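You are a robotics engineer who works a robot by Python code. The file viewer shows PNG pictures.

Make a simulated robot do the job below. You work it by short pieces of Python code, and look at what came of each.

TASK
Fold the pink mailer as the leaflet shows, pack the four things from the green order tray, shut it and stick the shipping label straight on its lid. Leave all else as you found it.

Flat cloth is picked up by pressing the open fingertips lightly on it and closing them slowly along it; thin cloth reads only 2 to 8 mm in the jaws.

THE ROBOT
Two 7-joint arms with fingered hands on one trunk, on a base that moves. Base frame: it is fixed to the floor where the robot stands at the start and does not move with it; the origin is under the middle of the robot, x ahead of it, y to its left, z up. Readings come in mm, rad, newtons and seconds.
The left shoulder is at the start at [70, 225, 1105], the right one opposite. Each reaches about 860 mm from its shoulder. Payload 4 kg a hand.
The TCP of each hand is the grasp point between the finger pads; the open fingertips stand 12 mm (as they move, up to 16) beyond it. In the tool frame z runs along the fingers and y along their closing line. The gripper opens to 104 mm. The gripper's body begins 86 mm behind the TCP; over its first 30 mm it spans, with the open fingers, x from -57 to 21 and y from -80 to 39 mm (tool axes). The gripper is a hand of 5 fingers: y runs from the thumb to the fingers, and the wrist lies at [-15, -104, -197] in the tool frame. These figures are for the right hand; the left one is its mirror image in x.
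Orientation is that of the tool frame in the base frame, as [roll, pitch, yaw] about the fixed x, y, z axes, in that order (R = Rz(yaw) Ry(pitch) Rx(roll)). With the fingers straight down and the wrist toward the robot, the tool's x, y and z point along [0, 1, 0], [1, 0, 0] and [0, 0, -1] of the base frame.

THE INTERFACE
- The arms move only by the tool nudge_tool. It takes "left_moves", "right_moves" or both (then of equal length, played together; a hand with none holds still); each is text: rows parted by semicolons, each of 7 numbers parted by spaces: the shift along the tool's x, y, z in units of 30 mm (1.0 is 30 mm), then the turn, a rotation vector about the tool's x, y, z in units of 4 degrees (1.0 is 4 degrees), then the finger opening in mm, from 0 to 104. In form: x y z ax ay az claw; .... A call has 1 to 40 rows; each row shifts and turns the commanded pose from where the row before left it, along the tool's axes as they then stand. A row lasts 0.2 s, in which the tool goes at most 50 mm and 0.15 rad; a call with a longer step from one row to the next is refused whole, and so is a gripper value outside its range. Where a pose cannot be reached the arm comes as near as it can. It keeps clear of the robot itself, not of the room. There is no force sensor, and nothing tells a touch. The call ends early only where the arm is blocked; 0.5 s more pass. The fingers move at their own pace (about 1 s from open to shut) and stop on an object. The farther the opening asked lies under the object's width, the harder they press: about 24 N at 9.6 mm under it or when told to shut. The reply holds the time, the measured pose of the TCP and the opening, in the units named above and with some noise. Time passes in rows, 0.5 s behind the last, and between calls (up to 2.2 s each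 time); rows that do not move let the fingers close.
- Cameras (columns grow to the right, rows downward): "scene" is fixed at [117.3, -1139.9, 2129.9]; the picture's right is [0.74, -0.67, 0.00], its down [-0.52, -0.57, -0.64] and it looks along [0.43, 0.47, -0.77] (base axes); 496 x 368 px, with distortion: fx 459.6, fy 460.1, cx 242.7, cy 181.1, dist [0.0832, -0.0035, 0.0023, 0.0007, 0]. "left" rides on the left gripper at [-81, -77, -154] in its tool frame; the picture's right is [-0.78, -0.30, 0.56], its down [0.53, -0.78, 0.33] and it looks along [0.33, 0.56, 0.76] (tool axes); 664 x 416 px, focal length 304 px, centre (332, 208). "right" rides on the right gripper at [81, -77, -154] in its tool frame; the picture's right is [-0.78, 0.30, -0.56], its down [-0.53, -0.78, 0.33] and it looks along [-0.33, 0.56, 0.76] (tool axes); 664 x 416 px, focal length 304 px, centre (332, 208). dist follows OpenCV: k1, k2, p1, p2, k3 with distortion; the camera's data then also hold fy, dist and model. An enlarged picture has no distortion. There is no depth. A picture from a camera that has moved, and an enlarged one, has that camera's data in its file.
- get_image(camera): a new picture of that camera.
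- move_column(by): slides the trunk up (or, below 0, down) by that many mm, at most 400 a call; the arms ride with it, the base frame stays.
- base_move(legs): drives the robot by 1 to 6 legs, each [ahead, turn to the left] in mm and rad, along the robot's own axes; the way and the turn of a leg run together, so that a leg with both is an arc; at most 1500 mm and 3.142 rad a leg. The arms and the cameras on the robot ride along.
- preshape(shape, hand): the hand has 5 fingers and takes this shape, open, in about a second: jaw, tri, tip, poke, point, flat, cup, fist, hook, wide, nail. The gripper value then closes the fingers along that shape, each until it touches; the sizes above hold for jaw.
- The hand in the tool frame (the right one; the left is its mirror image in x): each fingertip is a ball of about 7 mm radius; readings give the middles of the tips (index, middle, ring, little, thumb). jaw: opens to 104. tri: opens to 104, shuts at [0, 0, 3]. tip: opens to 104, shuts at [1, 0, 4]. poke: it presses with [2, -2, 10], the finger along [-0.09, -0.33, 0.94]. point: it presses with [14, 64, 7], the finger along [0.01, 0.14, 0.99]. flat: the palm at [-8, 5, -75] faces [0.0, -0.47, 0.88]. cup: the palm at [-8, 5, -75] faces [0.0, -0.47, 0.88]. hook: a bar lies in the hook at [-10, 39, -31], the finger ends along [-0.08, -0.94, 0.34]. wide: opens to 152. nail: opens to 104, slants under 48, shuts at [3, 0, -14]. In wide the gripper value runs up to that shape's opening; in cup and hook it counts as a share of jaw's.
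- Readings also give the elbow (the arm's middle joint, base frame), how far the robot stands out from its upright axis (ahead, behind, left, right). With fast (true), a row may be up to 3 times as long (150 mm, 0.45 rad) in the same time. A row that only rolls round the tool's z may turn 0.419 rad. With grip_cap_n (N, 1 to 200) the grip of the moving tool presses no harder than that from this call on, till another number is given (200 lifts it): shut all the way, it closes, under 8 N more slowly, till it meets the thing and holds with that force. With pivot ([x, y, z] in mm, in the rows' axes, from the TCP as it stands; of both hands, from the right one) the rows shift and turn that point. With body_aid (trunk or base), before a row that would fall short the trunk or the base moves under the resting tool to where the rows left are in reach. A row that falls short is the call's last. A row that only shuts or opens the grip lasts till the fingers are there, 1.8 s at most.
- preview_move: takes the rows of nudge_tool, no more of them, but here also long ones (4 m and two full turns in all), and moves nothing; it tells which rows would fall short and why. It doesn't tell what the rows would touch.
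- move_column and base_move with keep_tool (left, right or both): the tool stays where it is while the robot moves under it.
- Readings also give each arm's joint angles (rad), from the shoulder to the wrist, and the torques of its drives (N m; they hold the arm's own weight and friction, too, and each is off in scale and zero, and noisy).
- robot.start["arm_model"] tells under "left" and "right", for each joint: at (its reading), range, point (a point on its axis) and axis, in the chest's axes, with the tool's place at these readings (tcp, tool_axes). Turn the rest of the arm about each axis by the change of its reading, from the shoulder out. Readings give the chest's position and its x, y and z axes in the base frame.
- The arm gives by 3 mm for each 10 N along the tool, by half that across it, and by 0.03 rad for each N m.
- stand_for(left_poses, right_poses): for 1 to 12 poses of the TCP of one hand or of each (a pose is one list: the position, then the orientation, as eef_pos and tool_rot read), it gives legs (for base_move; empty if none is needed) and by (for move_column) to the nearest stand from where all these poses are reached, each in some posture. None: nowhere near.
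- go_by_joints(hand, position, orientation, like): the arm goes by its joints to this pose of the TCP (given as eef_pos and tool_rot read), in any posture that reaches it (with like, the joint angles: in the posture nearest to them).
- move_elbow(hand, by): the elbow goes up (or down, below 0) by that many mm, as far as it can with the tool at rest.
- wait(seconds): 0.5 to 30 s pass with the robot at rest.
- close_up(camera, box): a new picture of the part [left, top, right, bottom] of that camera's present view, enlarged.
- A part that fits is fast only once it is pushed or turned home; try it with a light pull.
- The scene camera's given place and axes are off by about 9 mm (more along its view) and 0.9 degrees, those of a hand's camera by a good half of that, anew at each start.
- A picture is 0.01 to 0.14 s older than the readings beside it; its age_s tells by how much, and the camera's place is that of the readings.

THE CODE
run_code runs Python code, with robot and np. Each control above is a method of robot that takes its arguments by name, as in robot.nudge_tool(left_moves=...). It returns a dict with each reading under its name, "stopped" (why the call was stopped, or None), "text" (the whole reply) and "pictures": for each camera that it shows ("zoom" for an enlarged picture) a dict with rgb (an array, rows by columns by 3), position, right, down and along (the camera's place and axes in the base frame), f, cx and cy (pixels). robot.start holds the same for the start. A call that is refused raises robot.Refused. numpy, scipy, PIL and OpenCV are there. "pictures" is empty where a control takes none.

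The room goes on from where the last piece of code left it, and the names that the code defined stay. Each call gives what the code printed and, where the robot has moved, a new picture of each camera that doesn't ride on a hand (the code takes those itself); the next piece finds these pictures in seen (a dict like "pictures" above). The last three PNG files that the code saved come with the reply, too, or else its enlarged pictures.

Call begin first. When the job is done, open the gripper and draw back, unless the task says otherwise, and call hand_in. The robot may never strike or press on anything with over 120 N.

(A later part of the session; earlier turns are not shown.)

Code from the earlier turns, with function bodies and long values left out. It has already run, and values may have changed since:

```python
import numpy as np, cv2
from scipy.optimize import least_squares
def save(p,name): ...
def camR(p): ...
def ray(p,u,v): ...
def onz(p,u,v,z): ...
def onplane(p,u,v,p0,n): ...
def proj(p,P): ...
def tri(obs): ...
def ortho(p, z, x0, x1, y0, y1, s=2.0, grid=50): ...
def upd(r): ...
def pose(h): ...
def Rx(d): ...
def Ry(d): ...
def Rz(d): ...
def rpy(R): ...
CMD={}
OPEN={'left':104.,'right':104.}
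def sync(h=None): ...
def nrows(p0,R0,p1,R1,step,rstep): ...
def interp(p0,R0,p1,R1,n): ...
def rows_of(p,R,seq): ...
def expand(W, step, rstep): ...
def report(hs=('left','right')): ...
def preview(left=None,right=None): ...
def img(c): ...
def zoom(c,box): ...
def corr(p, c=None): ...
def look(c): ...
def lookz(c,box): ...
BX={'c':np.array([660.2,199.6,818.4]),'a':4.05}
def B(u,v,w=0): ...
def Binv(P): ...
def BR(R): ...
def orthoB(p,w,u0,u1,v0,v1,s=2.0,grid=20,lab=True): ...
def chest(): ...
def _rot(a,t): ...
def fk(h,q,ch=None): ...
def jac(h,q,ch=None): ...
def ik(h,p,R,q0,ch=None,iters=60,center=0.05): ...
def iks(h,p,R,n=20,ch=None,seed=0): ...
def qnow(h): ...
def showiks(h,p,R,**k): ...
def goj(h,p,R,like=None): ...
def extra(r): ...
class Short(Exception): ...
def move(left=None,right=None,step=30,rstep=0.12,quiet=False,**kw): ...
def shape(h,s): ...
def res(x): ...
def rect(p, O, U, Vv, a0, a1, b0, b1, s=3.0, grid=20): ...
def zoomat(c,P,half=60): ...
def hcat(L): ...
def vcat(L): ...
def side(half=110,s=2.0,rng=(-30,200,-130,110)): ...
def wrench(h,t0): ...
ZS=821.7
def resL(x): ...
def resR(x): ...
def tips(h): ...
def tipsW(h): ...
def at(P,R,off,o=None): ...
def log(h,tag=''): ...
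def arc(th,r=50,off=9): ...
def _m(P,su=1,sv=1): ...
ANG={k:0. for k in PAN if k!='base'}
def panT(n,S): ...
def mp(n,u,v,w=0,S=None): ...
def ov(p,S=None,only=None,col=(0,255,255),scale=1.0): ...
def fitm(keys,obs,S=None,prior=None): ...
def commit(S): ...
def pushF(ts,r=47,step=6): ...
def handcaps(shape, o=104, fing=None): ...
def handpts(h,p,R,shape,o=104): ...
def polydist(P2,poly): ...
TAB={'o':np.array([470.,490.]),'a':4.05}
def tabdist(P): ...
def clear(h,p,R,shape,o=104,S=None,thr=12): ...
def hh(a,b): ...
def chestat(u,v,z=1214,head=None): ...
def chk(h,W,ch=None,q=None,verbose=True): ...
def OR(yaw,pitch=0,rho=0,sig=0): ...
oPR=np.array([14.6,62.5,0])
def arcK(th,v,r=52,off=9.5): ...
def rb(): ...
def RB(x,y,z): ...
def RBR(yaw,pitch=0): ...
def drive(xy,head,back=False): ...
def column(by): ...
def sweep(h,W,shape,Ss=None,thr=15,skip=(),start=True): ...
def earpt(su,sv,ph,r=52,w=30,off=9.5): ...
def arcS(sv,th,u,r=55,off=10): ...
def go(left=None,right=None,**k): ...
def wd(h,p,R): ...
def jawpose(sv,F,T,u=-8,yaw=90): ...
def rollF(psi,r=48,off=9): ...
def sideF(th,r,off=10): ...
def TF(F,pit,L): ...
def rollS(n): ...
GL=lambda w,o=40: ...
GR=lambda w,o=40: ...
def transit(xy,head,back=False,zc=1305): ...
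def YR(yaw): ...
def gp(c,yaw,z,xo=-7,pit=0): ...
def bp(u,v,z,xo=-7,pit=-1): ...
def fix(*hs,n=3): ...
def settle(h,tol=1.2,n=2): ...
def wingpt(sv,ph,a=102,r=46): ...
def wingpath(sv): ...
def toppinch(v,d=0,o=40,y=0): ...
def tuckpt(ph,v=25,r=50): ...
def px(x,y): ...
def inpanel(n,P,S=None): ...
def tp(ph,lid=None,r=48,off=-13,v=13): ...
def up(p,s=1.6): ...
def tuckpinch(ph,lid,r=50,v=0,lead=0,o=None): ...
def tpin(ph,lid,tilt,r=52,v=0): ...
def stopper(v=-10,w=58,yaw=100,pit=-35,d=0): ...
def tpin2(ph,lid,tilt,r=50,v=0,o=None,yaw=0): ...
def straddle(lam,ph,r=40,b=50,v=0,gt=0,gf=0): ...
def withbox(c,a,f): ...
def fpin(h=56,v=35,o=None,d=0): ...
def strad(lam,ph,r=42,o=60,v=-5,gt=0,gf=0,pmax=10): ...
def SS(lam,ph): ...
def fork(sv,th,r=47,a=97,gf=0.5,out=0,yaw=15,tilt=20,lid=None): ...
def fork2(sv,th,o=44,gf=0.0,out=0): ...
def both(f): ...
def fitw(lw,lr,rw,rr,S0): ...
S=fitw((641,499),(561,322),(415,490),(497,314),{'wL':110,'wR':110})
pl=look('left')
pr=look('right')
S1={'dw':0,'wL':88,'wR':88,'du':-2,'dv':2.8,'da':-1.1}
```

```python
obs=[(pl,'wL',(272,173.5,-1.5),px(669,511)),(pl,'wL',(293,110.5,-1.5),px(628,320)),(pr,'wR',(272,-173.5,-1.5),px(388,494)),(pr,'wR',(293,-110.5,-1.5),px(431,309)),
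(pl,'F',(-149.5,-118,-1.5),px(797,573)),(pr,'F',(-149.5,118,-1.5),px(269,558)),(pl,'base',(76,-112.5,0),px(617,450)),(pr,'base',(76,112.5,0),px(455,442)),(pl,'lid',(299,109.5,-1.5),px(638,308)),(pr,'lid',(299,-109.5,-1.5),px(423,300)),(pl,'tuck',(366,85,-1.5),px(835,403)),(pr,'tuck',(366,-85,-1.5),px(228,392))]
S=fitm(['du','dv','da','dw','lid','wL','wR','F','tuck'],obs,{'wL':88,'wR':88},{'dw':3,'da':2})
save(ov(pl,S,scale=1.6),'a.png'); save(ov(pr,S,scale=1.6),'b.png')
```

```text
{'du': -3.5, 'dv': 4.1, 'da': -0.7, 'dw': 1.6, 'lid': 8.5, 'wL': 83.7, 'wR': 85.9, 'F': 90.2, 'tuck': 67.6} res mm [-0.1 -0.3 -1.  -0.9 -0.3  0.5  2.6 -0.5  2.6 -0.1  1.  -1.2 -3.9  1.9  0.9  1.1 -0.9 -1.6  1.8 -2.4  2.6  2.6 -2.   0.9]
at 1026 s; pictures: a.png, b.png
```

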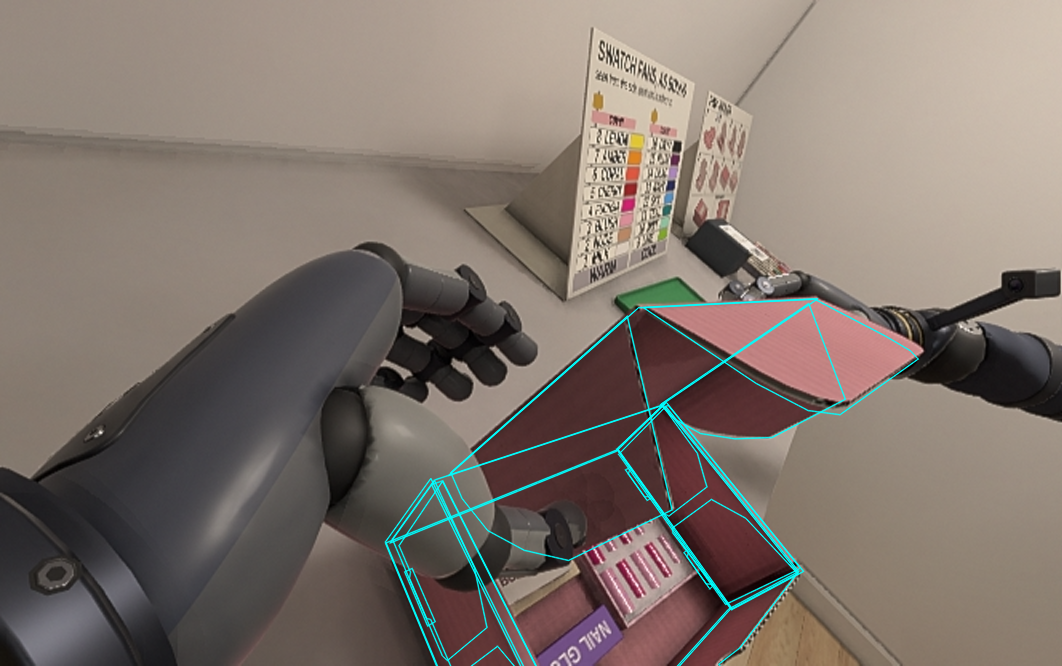

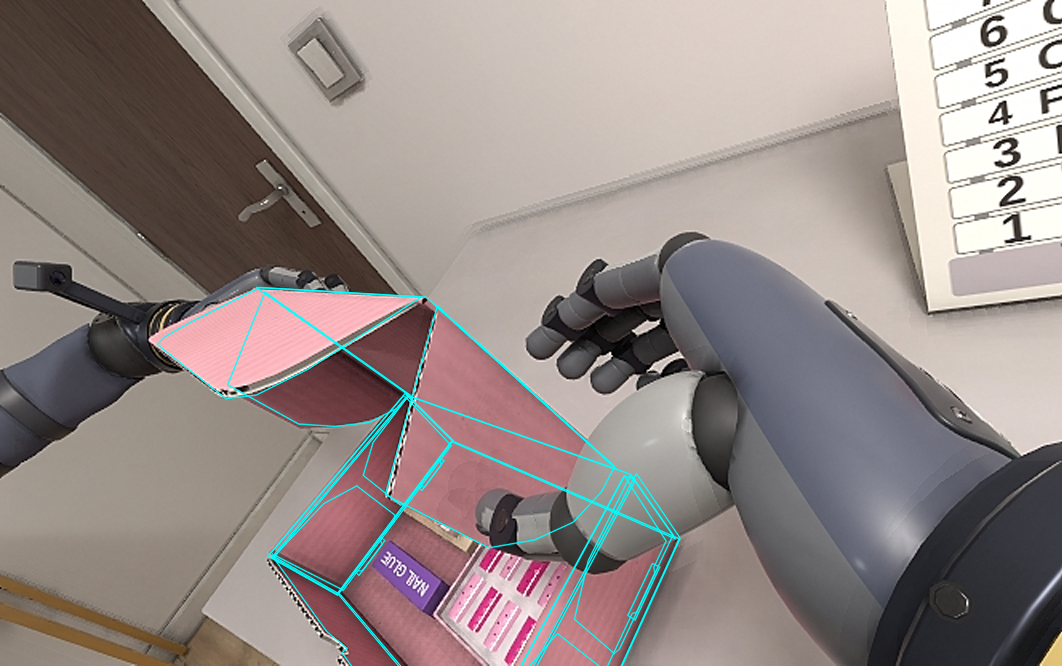

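```python
commit({'du':-2.,'dv':2.,'da':-0.5,'lid':9.5,'wL':84,'wR':86})
move(**both(lambda sv:[fork2(sv,92,56,10)]),step=5)
move(**both(lambda sv:[fork2(sv,95,44,0)]),step=20)
move(**both(lambda sv:[fork2(sv,108),fork2(sv,120)]),step=4)
move(**both(lambda sv:[fork2(sv,128,36)]),step=20)
move(**both(lambda sv:[fork2(sv,134,36),fork2(sv,140,36)]),step=3); log('left'); log('right')
pl=look('left'); pr=look('right'); S1={'dw':0,'wL':135,'wR':135}
save(vcat([ov(pl,S1,scale=1.6)[200:],ov(pr,S1,scale=1.6)[200:]]),'c.png')
move(**both(lambda sv:[fork2(sv,128,36),fork2(sv,110,36)]),step=5)
move(**both(lambda sv:[fork2(sv,98,56,10),fork2(sv,85,56,10,14)]),step=5)
pl=look('left'); pr=look('right'); S1={'dw':1,'wL':90,'wR':90}
save(ov(pl,S1,scale=1.6),'a.png'); save(ov(pr,S1,scale=1.6),'b.png')
```

```text
left at [664.6 282.1 987.5] err [ 1.3 -0.8  2.3] roterr [ 0.   0.  -0.1] open 55.9
right at [627.1  64.1 984.1] err [-1.5  0.2 -1.1] roterr [-0.1 -0.5  0.1] open 55.5
left at [658.6 282.7 987.5] err [-0.4 -0.   2.4] roterr [-0.  -0.1 -0.2] open 46.3
right at [625.1  65.1 984.8] err [ 0.5 -0.3 -0.3] roterr [-0.1 -0.6  0.1] open 44.8
left at [657.  262.2 987.3] err [1.1 0.1 2.2] roterr [-0.1 -0.  -0.3] open 44.9
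right at [627.2  86.4 985.2] err [-0.8  0.5  0.1] roterr [ 0.1 -0.1  0.1] open 45.8
left at [660.2 261.8 987.7] err [0.7 1.3 1.6] roterr [-0.1 -0.  -0.2] open 39.3
right at [632.4  86.1 986.7] err [ 0.5 -0.3  0.6] roterr [ 0.1 -0.1  0.1] open 37.7
left at [657.5 250.  985.8] err [-0.1  2.  -0.3] roterr [-0.1 -0.2 -0.1] open 34.0
right at [634.2  98.6 985.9] err [ 0.3 -0.2 -0.2] roterr [ 0.2 -0.1  0.1] open 34.5
 left err [-0.1  2.  -0.3] rot [-0.1 -0.2 -0.1] tq [13.11, 1.99, 5.03, 7.13, 0.99, 0.15, 0.06] open 34.0
 right err [ 0.3 -0.2 -0.2] rot [ 0.2 -0.1  0.1] tq [7.82, 6.99, 4.86, 4.65, 0.07, 0.33, -0.08] open 34.5
left at [661.7 273.5 987.5] err [ 0.2 -0.5  1.4] roterr [-0.1 -0.  -0.2] open 33.8
right at [629.7  73.7 985. ] err [ 0.   0.8 -1.1] roterr [ 0.2 -0.1  0.1] open 33.8
left at [666.6 301.8 986.8] err [ 0.2 -0.7  1.6] roterr [-0.1 -0.  -0.2] open 54.8
right at [625.1  45.  985.1] err [-0.4  0.7 -0.1] roterr [ 0.2 -0.1  0.1] open 55.5
at 1036 s; pictures: scene, c.png, a.png, b.png
```

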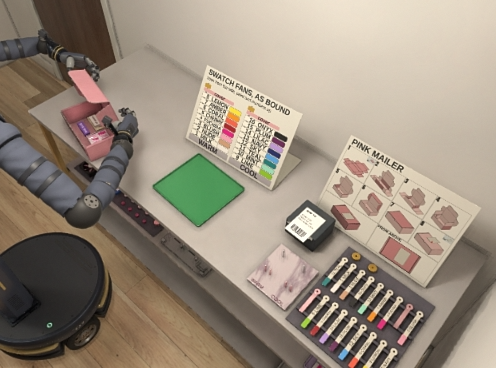

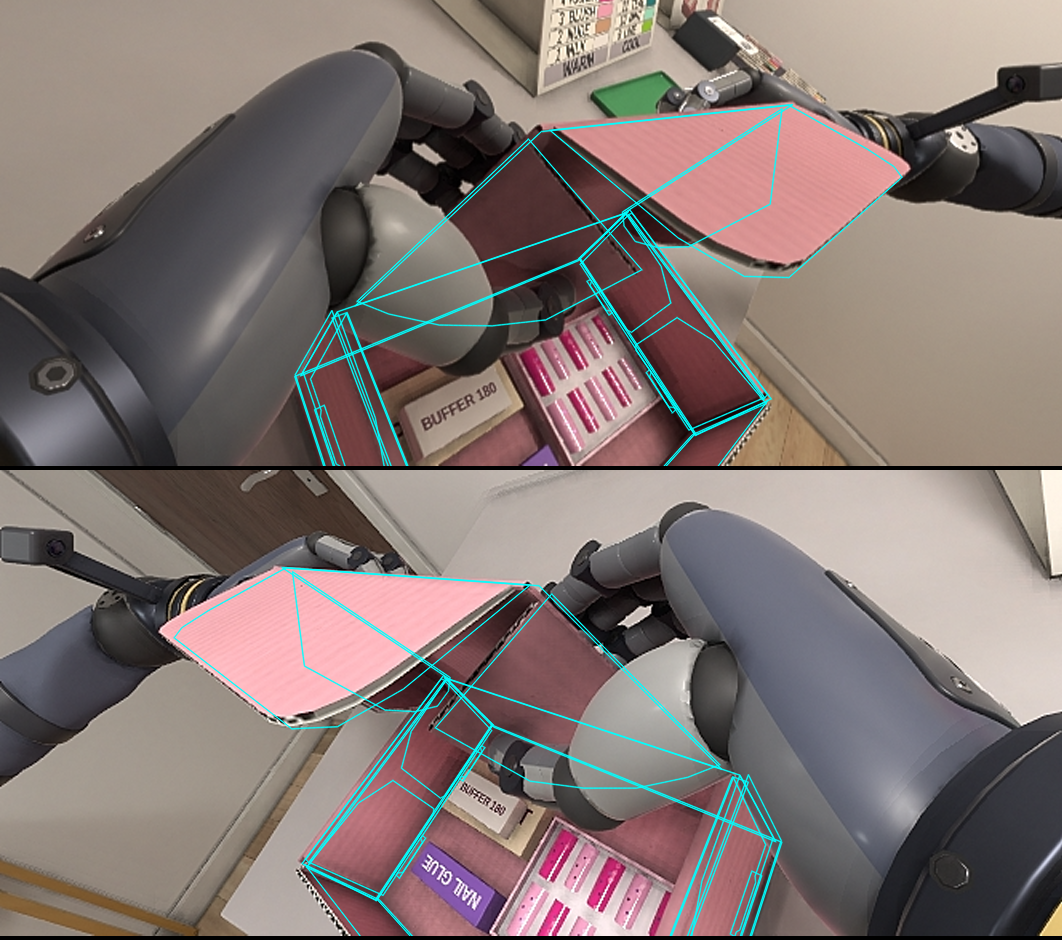

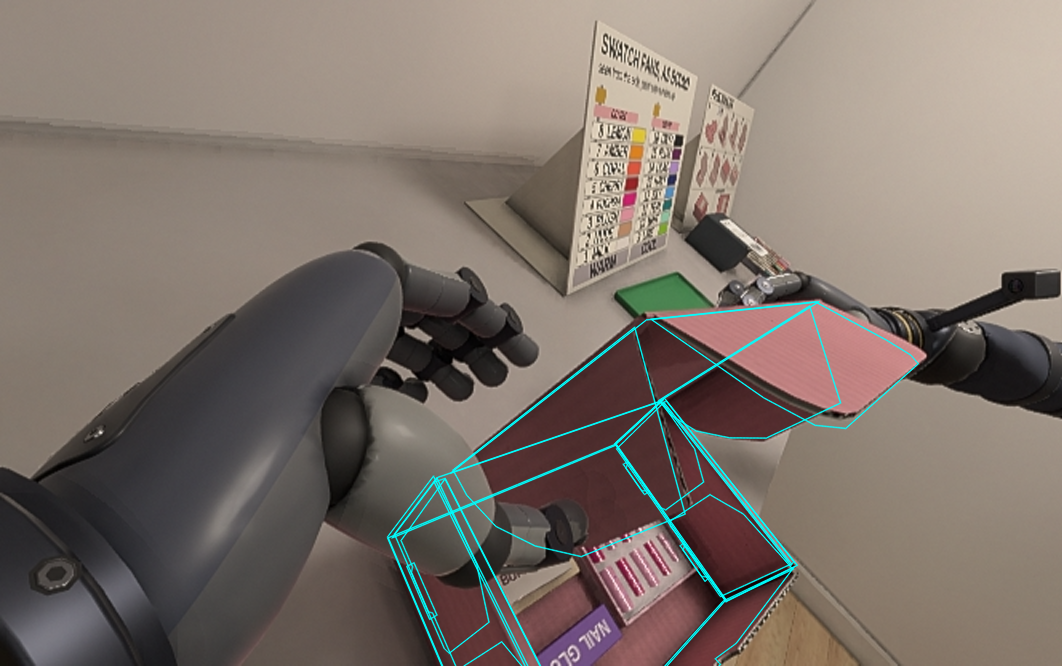

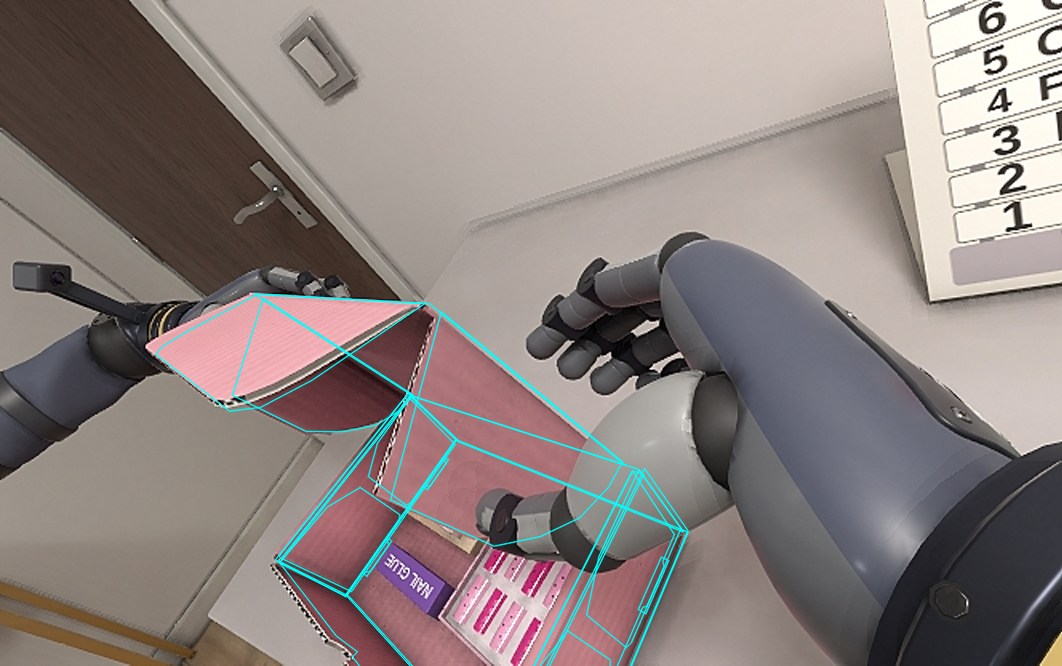

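```python
obs=[(pl,'wL',(272,173.5,-1.5),px(689,508)),(pl,'wL',(293,110.5,-1.5),px(635,327)),(pr,'wR',(272,-173.5,-1.5),px(374,493)),(pr,'wR',(293,-110.5,-1.5),px(430,315)),
(pl,'F',(-149.5,-118,-1.5),px(795,570)),(pr,'F',(-149.5,118,-1.5),px(274,565)),(pl,'base',(76,-112.5,0),px(616,446)),(pr,'base',(76,112.5,0),px(455,441)),(pl,'lid',(299,109.5,-1.5),px(645,314)),(pr,'lid',(299,-109.5,-1.5),px(423,306))]
S=fitm(['du','dv','da','dw','lid','wL','wR','F'],obs,{'wL':88,'wR':88},{'dw':3,'da':2}); commit(S)
move(**both(lambda sv:[fork2(sv,85,56,10,80)]),step=20)
go(left=[(B(-30,215,280),OR(-62,-18),44)],right=[(B(-10,-220,215),OR(60,-20),44)],step=30)
zl=lookz('left',[230,30,660,300]); zr=lookz('right',[60,5,490,285])
save(ov(zl,{'dw':-3},scale=1.6),'a.png'); save(ov(zr,{'dw':-3},scale=1.6),'b.png'); print(qnow('left').round(2).tolist())
```

```text
{'du': -1.8, 'dv': 1.1, 'da': -0.2, 'dw': 2.4, 'lid': 9.3, 'wL': 94.1, 'wR': 97.4, 'F': 89.5} res mm [ 1.3  1.5  0.4  0.7 -0.1  0.   1.7 -0.3  2.4  0.5 -0.7 -2.9 -3.2  1.7  2.3  1.2  0.6  0.4  0.6 -2.1]
left at [677.1 368.8 987.4] err [1.  0.1 2.1] roterr [-0.1 -0.2 -0. ] open 54.8
right at [613.2 -18.7 987.3] err [0.1 1.  2. ] roterr [ 0.1 -0.3  0.2] open 55.5
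left at [ 599.5  399.5 1102.8] err [-0.6 -0.   1.1] roterr [-0.  -0.  -0.1] open 43.8
right at [ 551.6  -32.3 1036.9] err [1.3 0.8 0.2] roterr [ 0.2 -0.1 -0.1] open 43.2
[0.7, 1.07, -0.6, 1.82, 1.96, -1.15, -0.89]
at 1039 s; pictures: scene, a.png, b.png
```

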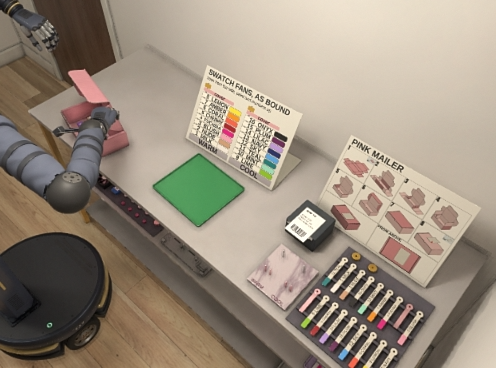

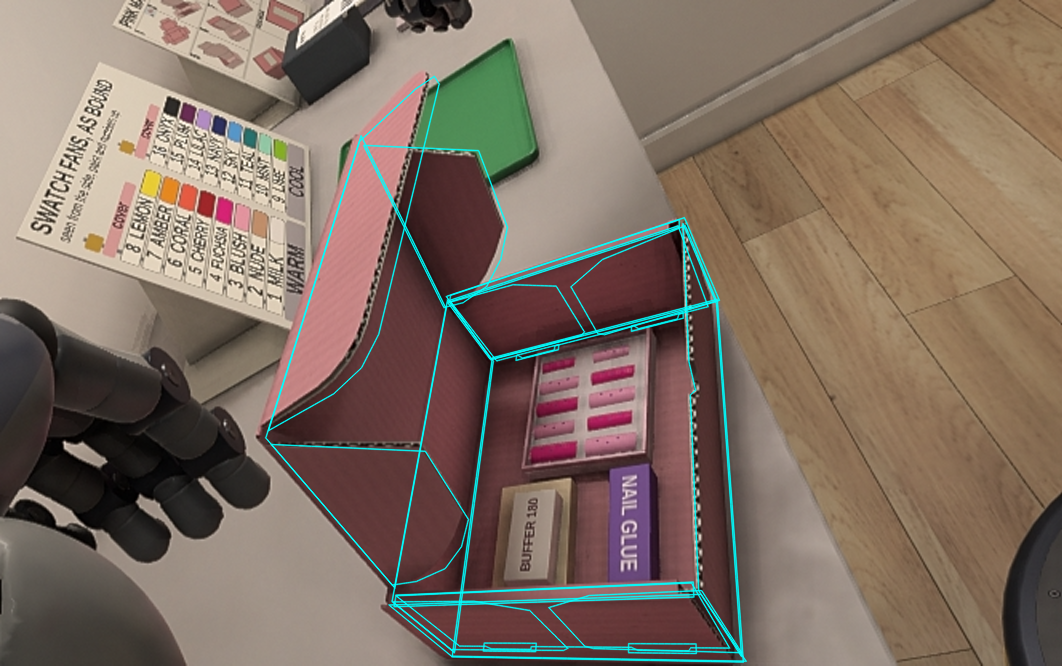

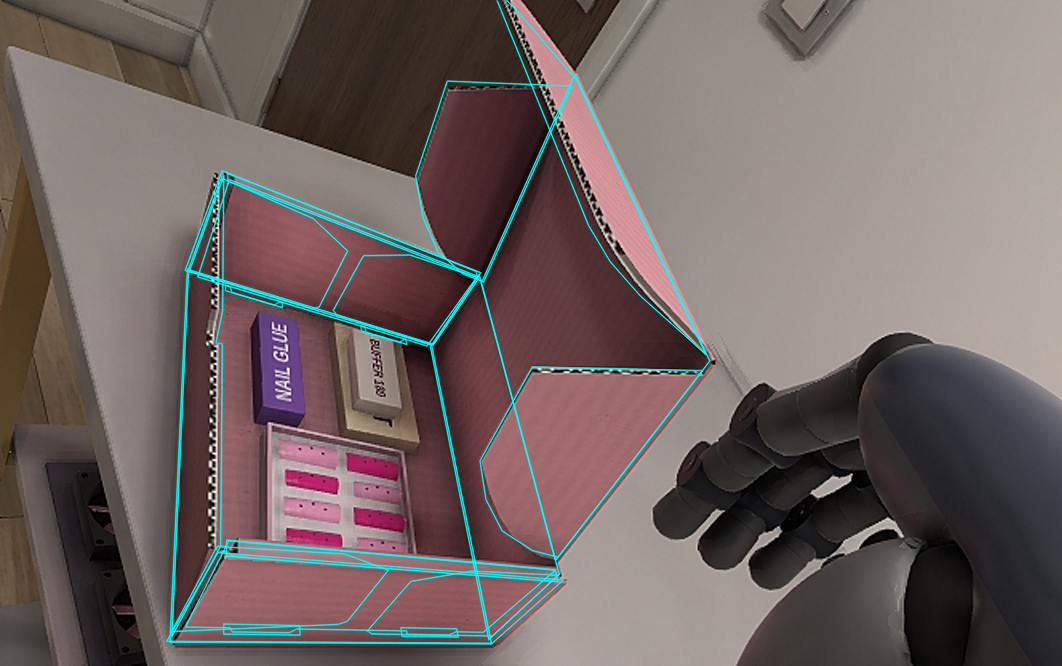

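```python
obs=[(zl,'lid',(299,109.5,-1.5),px(260,436)),(zl,'base',(76,-112.5,0),px(491,359)),(zl,'F',(-149.5,-118,-1.5),px(682,221)),(zl,'F',(-149.5,118,-1.5),px(699,590)),
 (zl,'wL',(272,173.5,-1.5),px(420,445)),(zl,'wR',(272,-173.5,0),px(476,153)),(zl,'wR',(215,-173.5,0),px(504,228)),(zl,'lid',(150,-109.5,0),px(446,304)),(zl,'tuck',(364,-90,-1.5),px(427,74)),(zl,'oL',(78,196,-3),px(381,606)),
 (zr,'base',(76,112.5,0),px(431,345)),(zr,'F',(-149.5,118,-1.5),px(217,174)),(zr,'F',(-149.5,-118,-1.5),px(211,546)),(zr,'wL',(272,173.5,0),px(448,89)),(zr,'wL',(215,173.5,0),px(416,180)),(zr,'wR',(272,-173.5,-1.5),px(532,369)),(zr,'lid',(299,-109.5,-1.5),px(712,360)),(zr,'oR',(78,-196,-3),px(565,582)),(zr,'tuck',(366,-75,-1.5),px(620,255))]
S=fitm(['du','dv','da','dw','lid','tuck','wL','wR','F','K'],obs,{'dw':-2},{'K':2,'dw':3}); commit(S); print(BX,ANG)
for a,b in (((523,467),(407,452)),((650,452),(267,423))):
    X,r=tri([(zl,*px(*a)),(zr,*px(*b))]); print(Binv(X),r)
zt=X[2]
for a in ((539,357),(656,329)): print('set right corner',Binv(onz(zl,*px(*a),zt)))
print('wing tips closed',Binv(mp('wR',250,-173.5,0,{'lid':90})),Binv(mp('wL',250,173.5,0,{'lid':90})))
for a in ((332,321),(253,313),(298,315)): print('left items',Binv(onz(zr,*px(*a),ZS+12)))
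print('front corner margin',[round(float(((B(-80,s*124)[:2]-TAB['o'])@Rz(TAB['a'])[:2,:2])[0])) for s in(1,-1)])
```

```text
{'du': 0.1, 'dv': -2.4, 'da': 0.2, 'dw': -3.4, 'lid': 9.1, 'tuck': 66.5, 'wL': 95.7, 'wR': 99.8, 'F': 89.3, 'K': 89.0} res mm [ -0.2  -0.5   0.7   3.8   2.   -0.8   2.2  -2.7   0.2   0.2  -2.4  -0.8  -0.9  -0.1  -1.    2.1   1.4   2.6   3.9  -0.5  -0.    6.3   1.2   2.    2.2   2.7
   2.9  -1.9   2.   -0.    3.2   0.2   3.1   3.1   1.2   2.8  -9.5 -16.2]
{'c': array([595.1, 180.1, 821.7]), 'a': -8.999999999999998} {'F': 89.3, 'K': 89.0, 'lid': 9.1, 'tuck': 66.5, 'eFL': 91.0, 'eKL': 90.0, 'wL': 95.7, 'oL': 90.0, 'sL': 90.0, 'iL': 90.0, 'eFR': 94.0, 'eKR': 90.0, 'wR': 99.8, 'oR': 89.0, 'sR': 90.0, 'iR': 90.0}
[36.1 -0.1 11. ] [0.3, 0.3]
[-40.4   2.8   9.9] [0.0, 0.0]
set right corner [ 32.  -94.2   9.9]
set right corner [-45.  -92.9   9.9]
wing tips closed [-22.8 -97.9  11.1] [-22.8 102.4  10.4]
left items [-0.7 97.2 12. ]
left items [-46.3  83.8  12. ]
left items [-21.2  93.5  12. ]
front corner margin [54, -2]
at 1039 s; pictures: none, as the robot has not moved
```

```python
shape('right','point'); OPEN['right']=0.
RP=OR(35,-30)
WP=[at(B(-110,-120,190),OR(45,-25),oPR,0),at(B(-112,-20,110),RP,oPR,0),at(B(-105,-8,42),RP,oPR,0),at(B(-89,-8,42),RP,oPR,0),at(B(-57,-8,42),RP,oPR,0)]
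sweep('right',WP[:4],'point'); print([round(wd('right',w[0],w[1])) for w in WP])
print(preview(right=WP))
```

```text
right point 0.0 [[14.2, 63.5, -0.1], [-10.1, -8.1, -51.7], [-25.6, -9.1, -58.2], [-36.3, -10.2, -59.5], [18.7, 33.1, -27.0]]
0 
1 
2 
3 F/f0_2:3 F/f0_1:4 F/f3_0:5 F/f3_1:6 F/f2_0:13 F/f2_1:13
[199, 317, 384, 386, 392]
right hand would fall short: row 1, 2 (row 1: joint 4 at its end (1 is at the shoulder); short by 99.0 mm and 0.175 rad; another posture of the arm reaches the last pose; with body_aid the robot looks for a place from which the rows are in reach)
right fingertips at the last pose, as now bent (base frame): [[540.0, 182.0, 864.0], [471.0, 122.0, 873.0], [473.0, 106.0, 878.0], [477.0, 96.0, 879.0], [501.0, 169.0, 872.0]]
at 1041 s; pictures: scene
```

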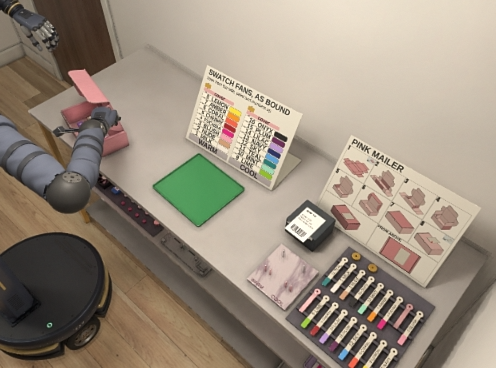

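```python
RP=OR(25,-40)
WP=[at(B(-30,-200,150),OR(50,-35),oPR,0),at(B(-105,-150,110),OR(35,-45),oPR,0),at(B(-112,-60,75),OR(28,-42),oPR,0),at(B(-105,-8,42),RP,oPR,0),at(B(-89,-8,42),RP,oPR,0),at(B(-57,-8,42),RP,oPR,0)]
sweep('right',WP[:5],'point'); print([round(wd('right',w[0],w[1])) for w in WP])
t=preview(right=WP); print(t)
if 'every row is in reach' in t:
    move(right=WP[:4],step=22); settle('right'); move(right=WP[4:],step=4); log('right')
    commit({'du':30.})
    zl=lookz('left',[230,30,660,300]); save(ov(zl,{'dw':-3},scale=1.6),'a.png')
```

```text
0 
1 
2 
3 
4 F/f0_2:3 F/f0_1:7
[325, 354, 389, 434, 434, 437]
every row is in reach
right fingertips at the last pose, as now bent (base frame): [[540.0, 182.0, 865.0], [461.0, 134.0, 858.0], [459.0, 118.0, 862.0], [462.0, 108.0, 863.0], [499.0, 175.0, 865.0]]
right at [449.  164.8 822.6] err [ 0.9  3.4 -0.9] roterr [ 0.2 -0.3 -0. ] open 0.0
settled right [-0.9 -0.8 -0. ]
right at [496.3 152.2 823.8] err [ 0.8 -1.7  0.3] roterr [ 0.2 -0.4  0.1] open 0.0
 right err [ 0.8 -1.7  0.3] rot [ 0.2 -0.4  0.1] tq [-0.73, -1.18, 0.02, 6.49, -0.45, -0.11, -0.09] open 0.0
at 1051 s; pictures: scene, a.png
```

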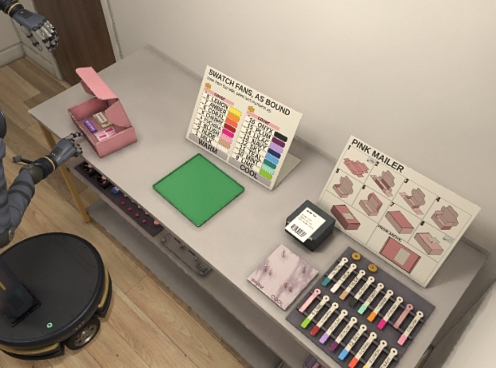

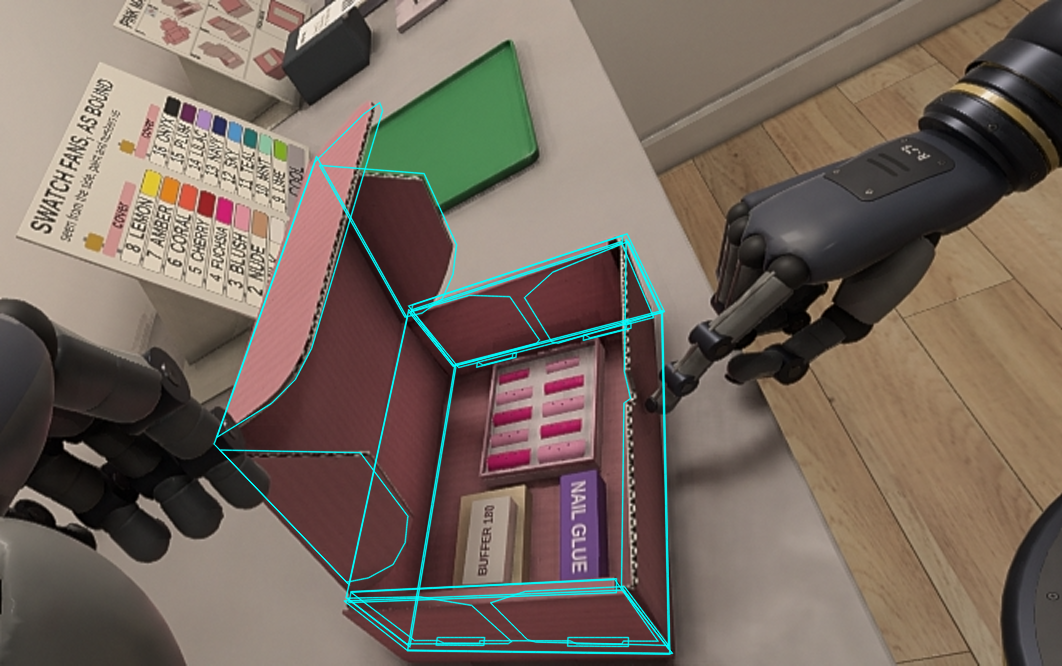

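```python
go(right=[WP[3],WP[2],WP[1],WP[0],(B(-20,-220,215),OR(60,-20),0)],step=25)
go(left=[(B(-45,215,280),OR(-62,-18),60)],step=25)
zl=lookz('left',[230,30,660,300]); zr=lookz('right',[60,5,490,285])
save(up(zl),'a.png'); save(up(zr),'b.png')
```

```text
right at [ 569.9  -39.7 1038.3] err [-0.6 -1.   1.6] roterr [-0.  -0.1  0.2] open 96.0
left at [ 613.6  394.9 1102.4] err [-0.3  0.1  0.7] roterr [-0.1  0.2 -0.3] open 58.8
at 1057 s; pictures: scene, a.png, b.png
```

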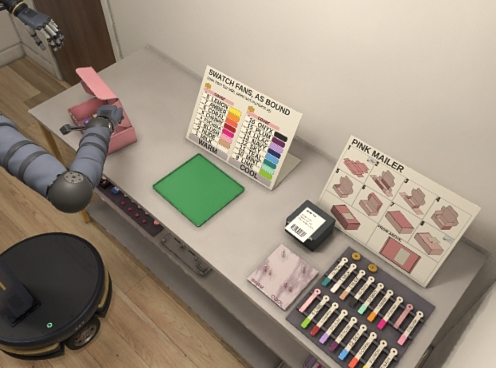

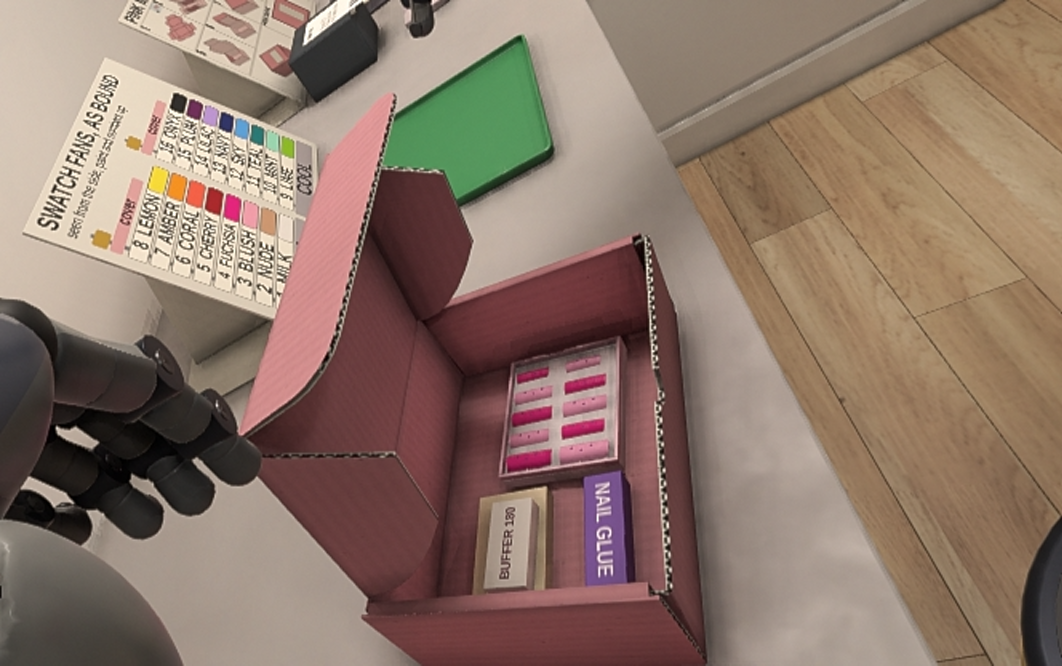

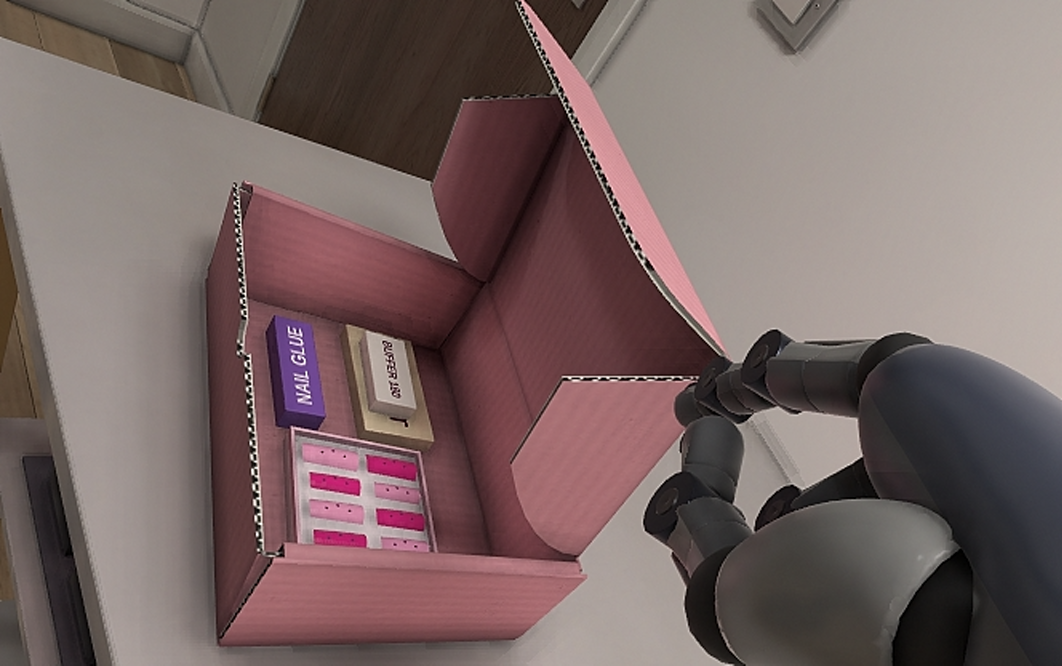

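```python
obs=[(zl,'lid',(299,109.5,-1.5),px(243,434)),(zl,'base',(76,-112.5,0),px(465,376)),(zl,'F',(-149.5,-118,-1.5),px(645,237)),(zl,'F',(-149.5,118,-1.5),px(668,592)),
 (zl,'wL',(272,173.5,-1.5),px(396,455)),(zl,'wR',(272,-173.5,0),px(443,172)),(zl,'wR',(215,-173.5,0),px(471,242)),(zl,'lid',(150,-109.5,0),px(420,322)),(zl,'oL',(78,196,-3),px(362,618)),
 (zr,'base',(76,112.5,0),px(441,348)),(zr,'F',(-149.5,118,-1.5),px(236,185)),(zr,'F',(-149.5,-118,-1.5),px(260,553)),(zr,'wL',(272,173.5,0),px(464,99)),(zr,'wL',(215,173.5,0),px(432,184)),(zr,'wR',(272,-173.5,-1.5),px(564,378)),(zr,'lid',(299,-109.5,-1.5),px(724,356)),(zr,'oR',(78,-196,-3),px(586,577)),(zr,'base',(-78,-123,-2),px(221,643)),(zr,'lid',(150,109.5,0),px(486,283))]
S=fitm(['du','dv','da','dw','lid','wL','wR','F','K'],obs,{'dw':-2},{'K':2,'dw':3})
def edgefit(L,S):
    def f(x):
        S1={**S,'tuck':x[0]}; a,b=mp('tuck',299+x[1],-80,-1.5,S1),mp('tuck',299+x[1],80,-1.5,S1); out=[]
        for p,uv in L:
            o,d=ray(p,*uv); n=np.cross(d,b-a); out.append((a-o)@n/np.linalg.norm(n))
        return out
    s=least_squares(f,[65,67]); print('tuck,r',s.x,s.fun); return s.x
edgefit([(zl,px(390,115)),(zl,px(340,320)),(zr,px(530,25)),(zr,px(640,252))],S)
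commit(S); print(BX,ANG)
```

```text
{'du': 1.9, 'dv': 1.2, 'da': 2.1, 'dw': -2.2, 'lid': 7.8, 'wL': 99.3, 'wR': 98.5, 'F': 88.2, 'K': 91.2} res mm [-0.8  7.3 -0.9  2.   0.8 -0.6  1.1 -0.9  1.8 -1.4  1.6 -1.1  3.1  1.3 -0.5  0.3  1.1 -0.1  1.3  1.4  1.  -2.5  1.9 -1.1  0.1 -3.  -0.4  1.5 -0.1 -1.4  4.
  3.8  2.7  0.  -3.2  2.9  2.9 -0.7]
tuck,r [65.7 56.7] [ 0.  -0.   0.2 -0.2]
{'c': array([626.8, 176.3, 821.7]), 'a': -6.899999999999999} {'F': 88.2, 'K': 91.2, 'lid': 7.8, 'tuck': 66.5, 'eFL': 91.0, 'eKL': 90.0, 'wL': 99.3, 'oL': 90.0, 'sL': 90.0, 'iL': 90.0, 'eFR': 94.0, 'eKR': 90.0, 'wR': 98.5, 'oR': 89.0, 'sR': 90.0, 'iR': 90.0}
at 1057 s; pictures: none, as the robot has not moved
```

```python
def edgeang(L,S,r=67):
    def f(x):
        S1={**S,'tuck':x[0]}; a,b=mp('tuck',299+r,-80,-1.5,S1),mp('tuck',299+r,80,-1.5,S1); out=[]
        for p,uv in L:
            o,d=ray(p,*uv); n=np.cross(d,b-a); out.append((a-o)@n/np.linalg.norm(n))
        return out
    s=least_squares(f,[S.get('tuck',65)]); print('tuck',s.x,s.fun); return s.x[0]
ANG['tuck']=edgeang([(zl,px(390,115)),(zl,px(340,320)),(zr,px(530,25)),(zr,px(640,252))],{'dw':-2})
WS=[at(B(60,-215,190),OR(70,-25),oPR),at(B(112,-175,95),OR(90,-33),oPR),at(B(108,-90,62),OR(96,-35),oPR),stopper(-10,57,97,-35,16),stopper(-10,57,97,-35,-1)]
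for w in WS: P,r,N=handpts('right',w[0],w[1],'point',0); m=P[:,1]-r<-50; print(w[0].round(0),'max x in sign zone',(P[m,0]+r[m]).max().round(0))
PC=[(9,63,44),(14,66,44),(19,69,44),(24,73,44),(30,81,44),(36,90,44),(42,98,43),(48,105,42),(55,108,42),(62,108,42),(68,108,42)]
WC=[strad(a,b,r=r,pmax=14) for a,b,r in PC]
w=WC[0]; pre=[(B(-20,120,345),OR(-30,-5),60),(w[0]+np.array([0,0,70]),w[1],60),(w[0]+np.array([0,0,12]),w[1],60)]
print(preview(right=WS)); print(preview(left=pre+WC))
```

```text
tuck [62.3] [-1.6 -1.6  1.6  1.2]
[ 648. -101.  985.] max x in sign zone 698.0
[725. -65. 883.] max x in sign zone 779.0
[737.  23. 848.] max x in sign zone 787.0
[743. 103. 843.] max x in sign zone 795.0
[726. 105. 843.] max x in sign zone 778.0
every row is in reach
right fingertips at the last pose, as now bent (base frame): [[712.0, 154.0, 880.0], [736.0, 65.0, 887.0], [751.0, 59.0, 891.0], [763.0, 57.0, 894.0], [708.0, 114.0, 884.0]]
every row is in reach
left fingertips at the last pose, as now bent (base frame): [[620.0, 166.0, 936.0], [622.0, 182.0, 936.0], [623.0, 199.0, 939.0], [622.0, 215.0, 951.0], [552.0, 180.0, 908.0]]
at 1057 s; pictures: scene
```

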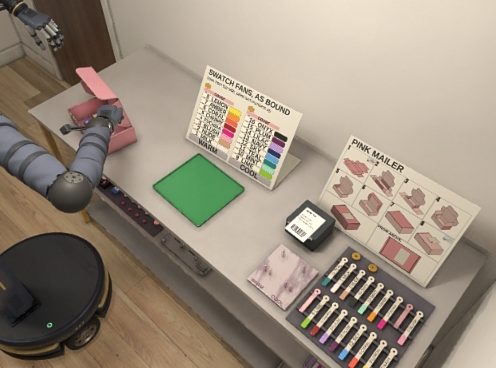

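```python
move(right=WS[:4],step=22); settle('right'); move(right=WS[4:],step=5); settle('right')
PC=[(9,62,38),(14,66,39),(19,70,40),(24,75,42),(30,82,43),(36,90,43),(42,98,43),(48,105,42),(55,108,42),(62,108,42),(68,108,42)]
WC=[strad(a,b,r=r,pmax=14) for a,b,r in PC]
w=WC[0]; pre=[(B(-20,120,345),OR(-30,-5),60),(w[0]+np.array([0,0,70]),w[1],60),(w[0]+np.array([0,0,12]),w[1],60)]
go(left=pre,step=25); settle('left')
move(left=WC[:5],step=5,rstep=0.05); log('left'); log('right')
pl=look('left'); pr=look('right'); S1={**SS(*PC[4][:2]),'dw':-2}
save(ov(pl,S1,scale=1.6),'a.png'); save(ov(pr,S1,scale=1.6),'b.png'); save(lookz('scene',[50,60,150,150]),'c.png')
```

```text
right at [742.4 101.7 844.5] err [-0.6 -1.1  1.6] roterr [-0.3 -0.2 -0.4] open 96.0
settled right [-0.  -0.4  1.7]
right at [724.7 104.1 844.9] err [-1.4 -0.7  2. ] roterr [-0.3 -0.2 -0.4] open 96.0
settled right [ 1.1 -0.2 -0.6]
left at [ 682.   162.5 1066.8] err [-0.  -2.1 -0.8] roterr [-0.2  0.1 -0.4] open 58.9
settled left [-0.1  1.5  0.1]
left at [ 620.7  174.3 1009.6] err [0.2 2.3 0.8] roterr [-0.1  0.1  0.2] open 63.8
 left err [0.2 2.3 0.8] rot [-0.1  0.1  0.2] tq [14.33, -1.54, 6.54, 4.69, -0.36, 0.32, 0.1] open 63.8
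 right err [ 1.2  0.3 -0.2] rot [-0.2 -0.1 -0.2] tq [12.7, 2.72, 2.68, 3.94, 0.86, -0.43, -0.06] open 96.0
at 1080 s; pictures: scene, a.png, b.png, c.png
```

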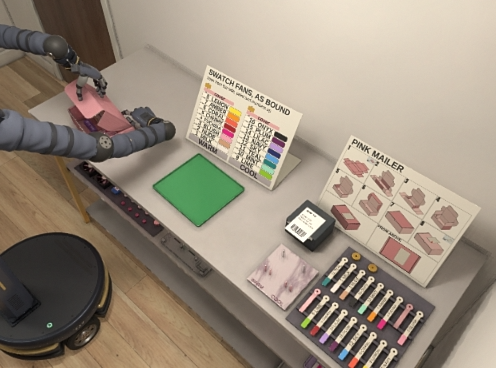

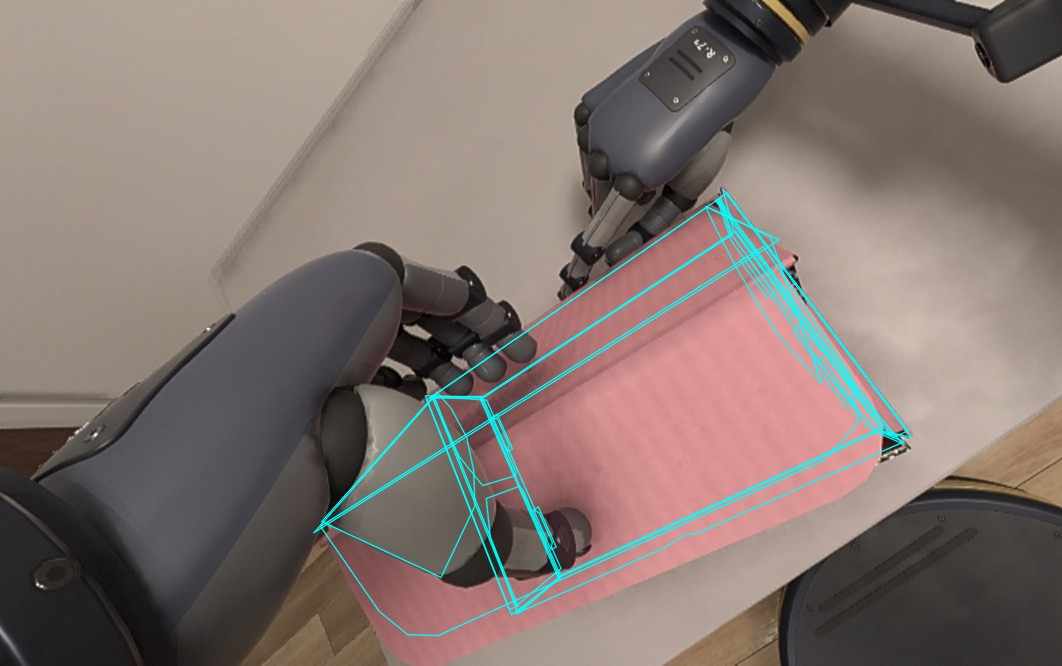

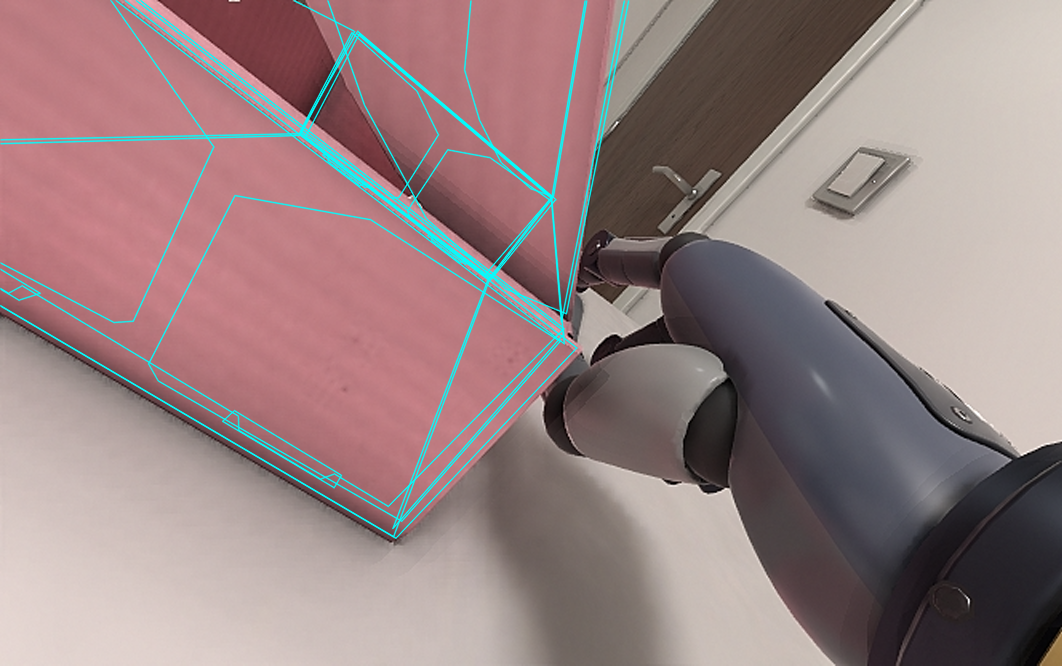

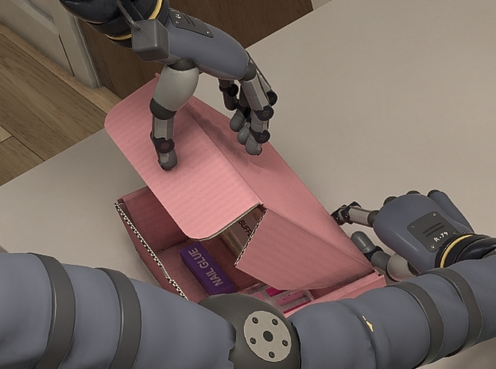

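```python
def lidfit(corner,edge,S0={}):
    def f(x):
        S1={'dw':-1,**S0,'lid':x[0],'tuck':x[1]}; out=list((proj(pl,mp('lid',299.5,-110,-3,S1))-px(*corner))*0.6)
        a,b=mp('tuck',366,-80,-3,S1),mp('tuck',366,80,-3,S1)
        for uv in edge:
            o,d=ray(pl,*px(*uv)); n=np.cross(d,b-a); out.append((a-o)@n/np.linalg.norm(n))
        return out
    s=least_squares(f,[S0.get('lid',40),S0.get('tuck',80)]); S1={'dw':-1,**S0,'lid':s.x[0],'tuck':s.x[1]}
    print('lid,tuck',s.x,s.fun,'thumb',inpanel('tuck',tipsW('left')[4],S1),'fing',inpanel('lid',tipsW('left')[1],S1)); return S1
S=lidfit((796,257),[(830,502),(600,590)])
save(ov(pl,S,scale=1.6),'a.png'); save(ov(pr,S,scale=1.6),'b.png')
```

```text
lid,tuck [32.8 77.2] [-0.7  0.4  1.4 -1.4] thumb [333.5  -2.4 -12.4] fing [261.5   8.2 -20.5]
at 1080 s; pictures: a.png, b.png
```

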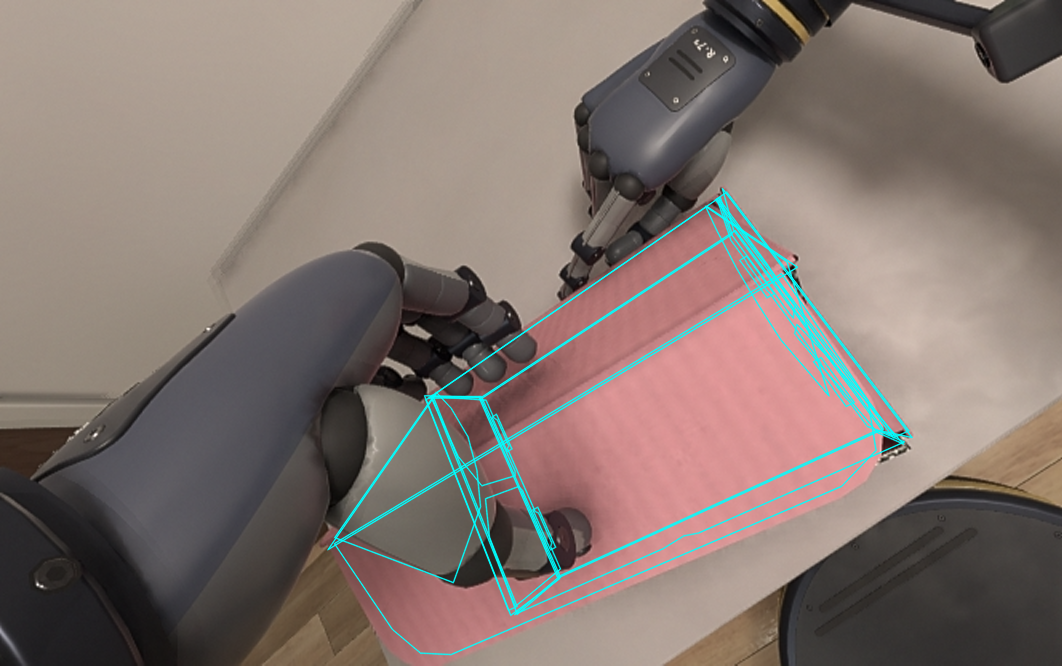

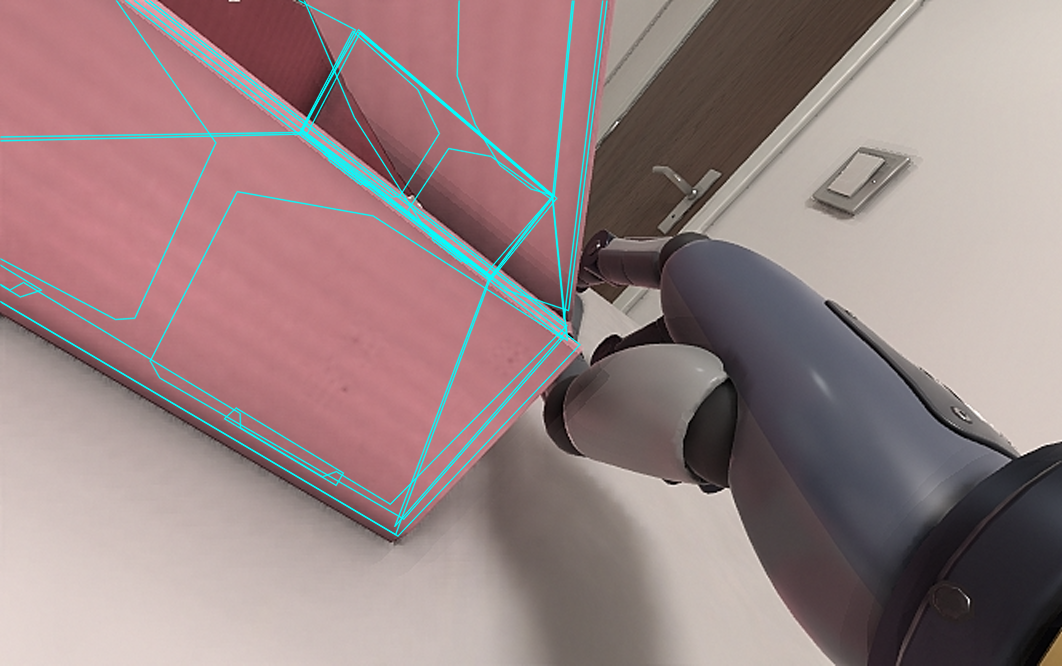

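```python
PC=[(35,80,34.5),(39,87,34),(44,95,33),(48,103,32.5),(52,112,32)]
WC=[strad(a,b,r=r,pmax=13,gf=6) for a,b,r in PC]
print(Binv(CMD['left'][0]),[Binv(w[0]) for w in WC])
go(left=WC,step=4,rstep=0.04); log('left'); log('right'); print(tips('left')[4],tips('right')[0])
pl=look('left'); pr=look('right'); S1={**SS(52,100),'dw':-1}
save(ov(pl,S1,scale=1.6),'a.png'); save(ov(pr,S1,scale=1.6),'b.png'); save(lookz('scene',[50,60,150,150]),'c.png')
```

```text
[ -5.7  -5.  187.1] [array([ -8.4,  -5. , 182.1]), array([-14.3,  -5. , 171.4]), array([-19.5,  -5. , 159.8]), array([-22. ,  -5. , 149.9]), array([-22.8,  -5. , 139.8])]
left at [600.9 176.4 962.7] err [-2.7  2.3  1.2] roterr [-0.   0.3 -0.3] open 60.7
 left err [-2.7  2.3  1.2] rot [-0.   0.3 -0.3] tq [12.63, 0.51, 6.53, 4.05, -1.19, 0.45, 0.21] open 60.7
 right err [ 1.3 -0.1 -0.1] rot [-0.1 -0.1 -0.5] tq [12.22, 1.47, 2.59, 4.31, 0.84, -0.91, -0.03] open 0.0
[  0.5 -39.3   3.4] [13.4 63.6  0. ]
at 1083 s; pictures: scene, a.png, b.png, c.png
```

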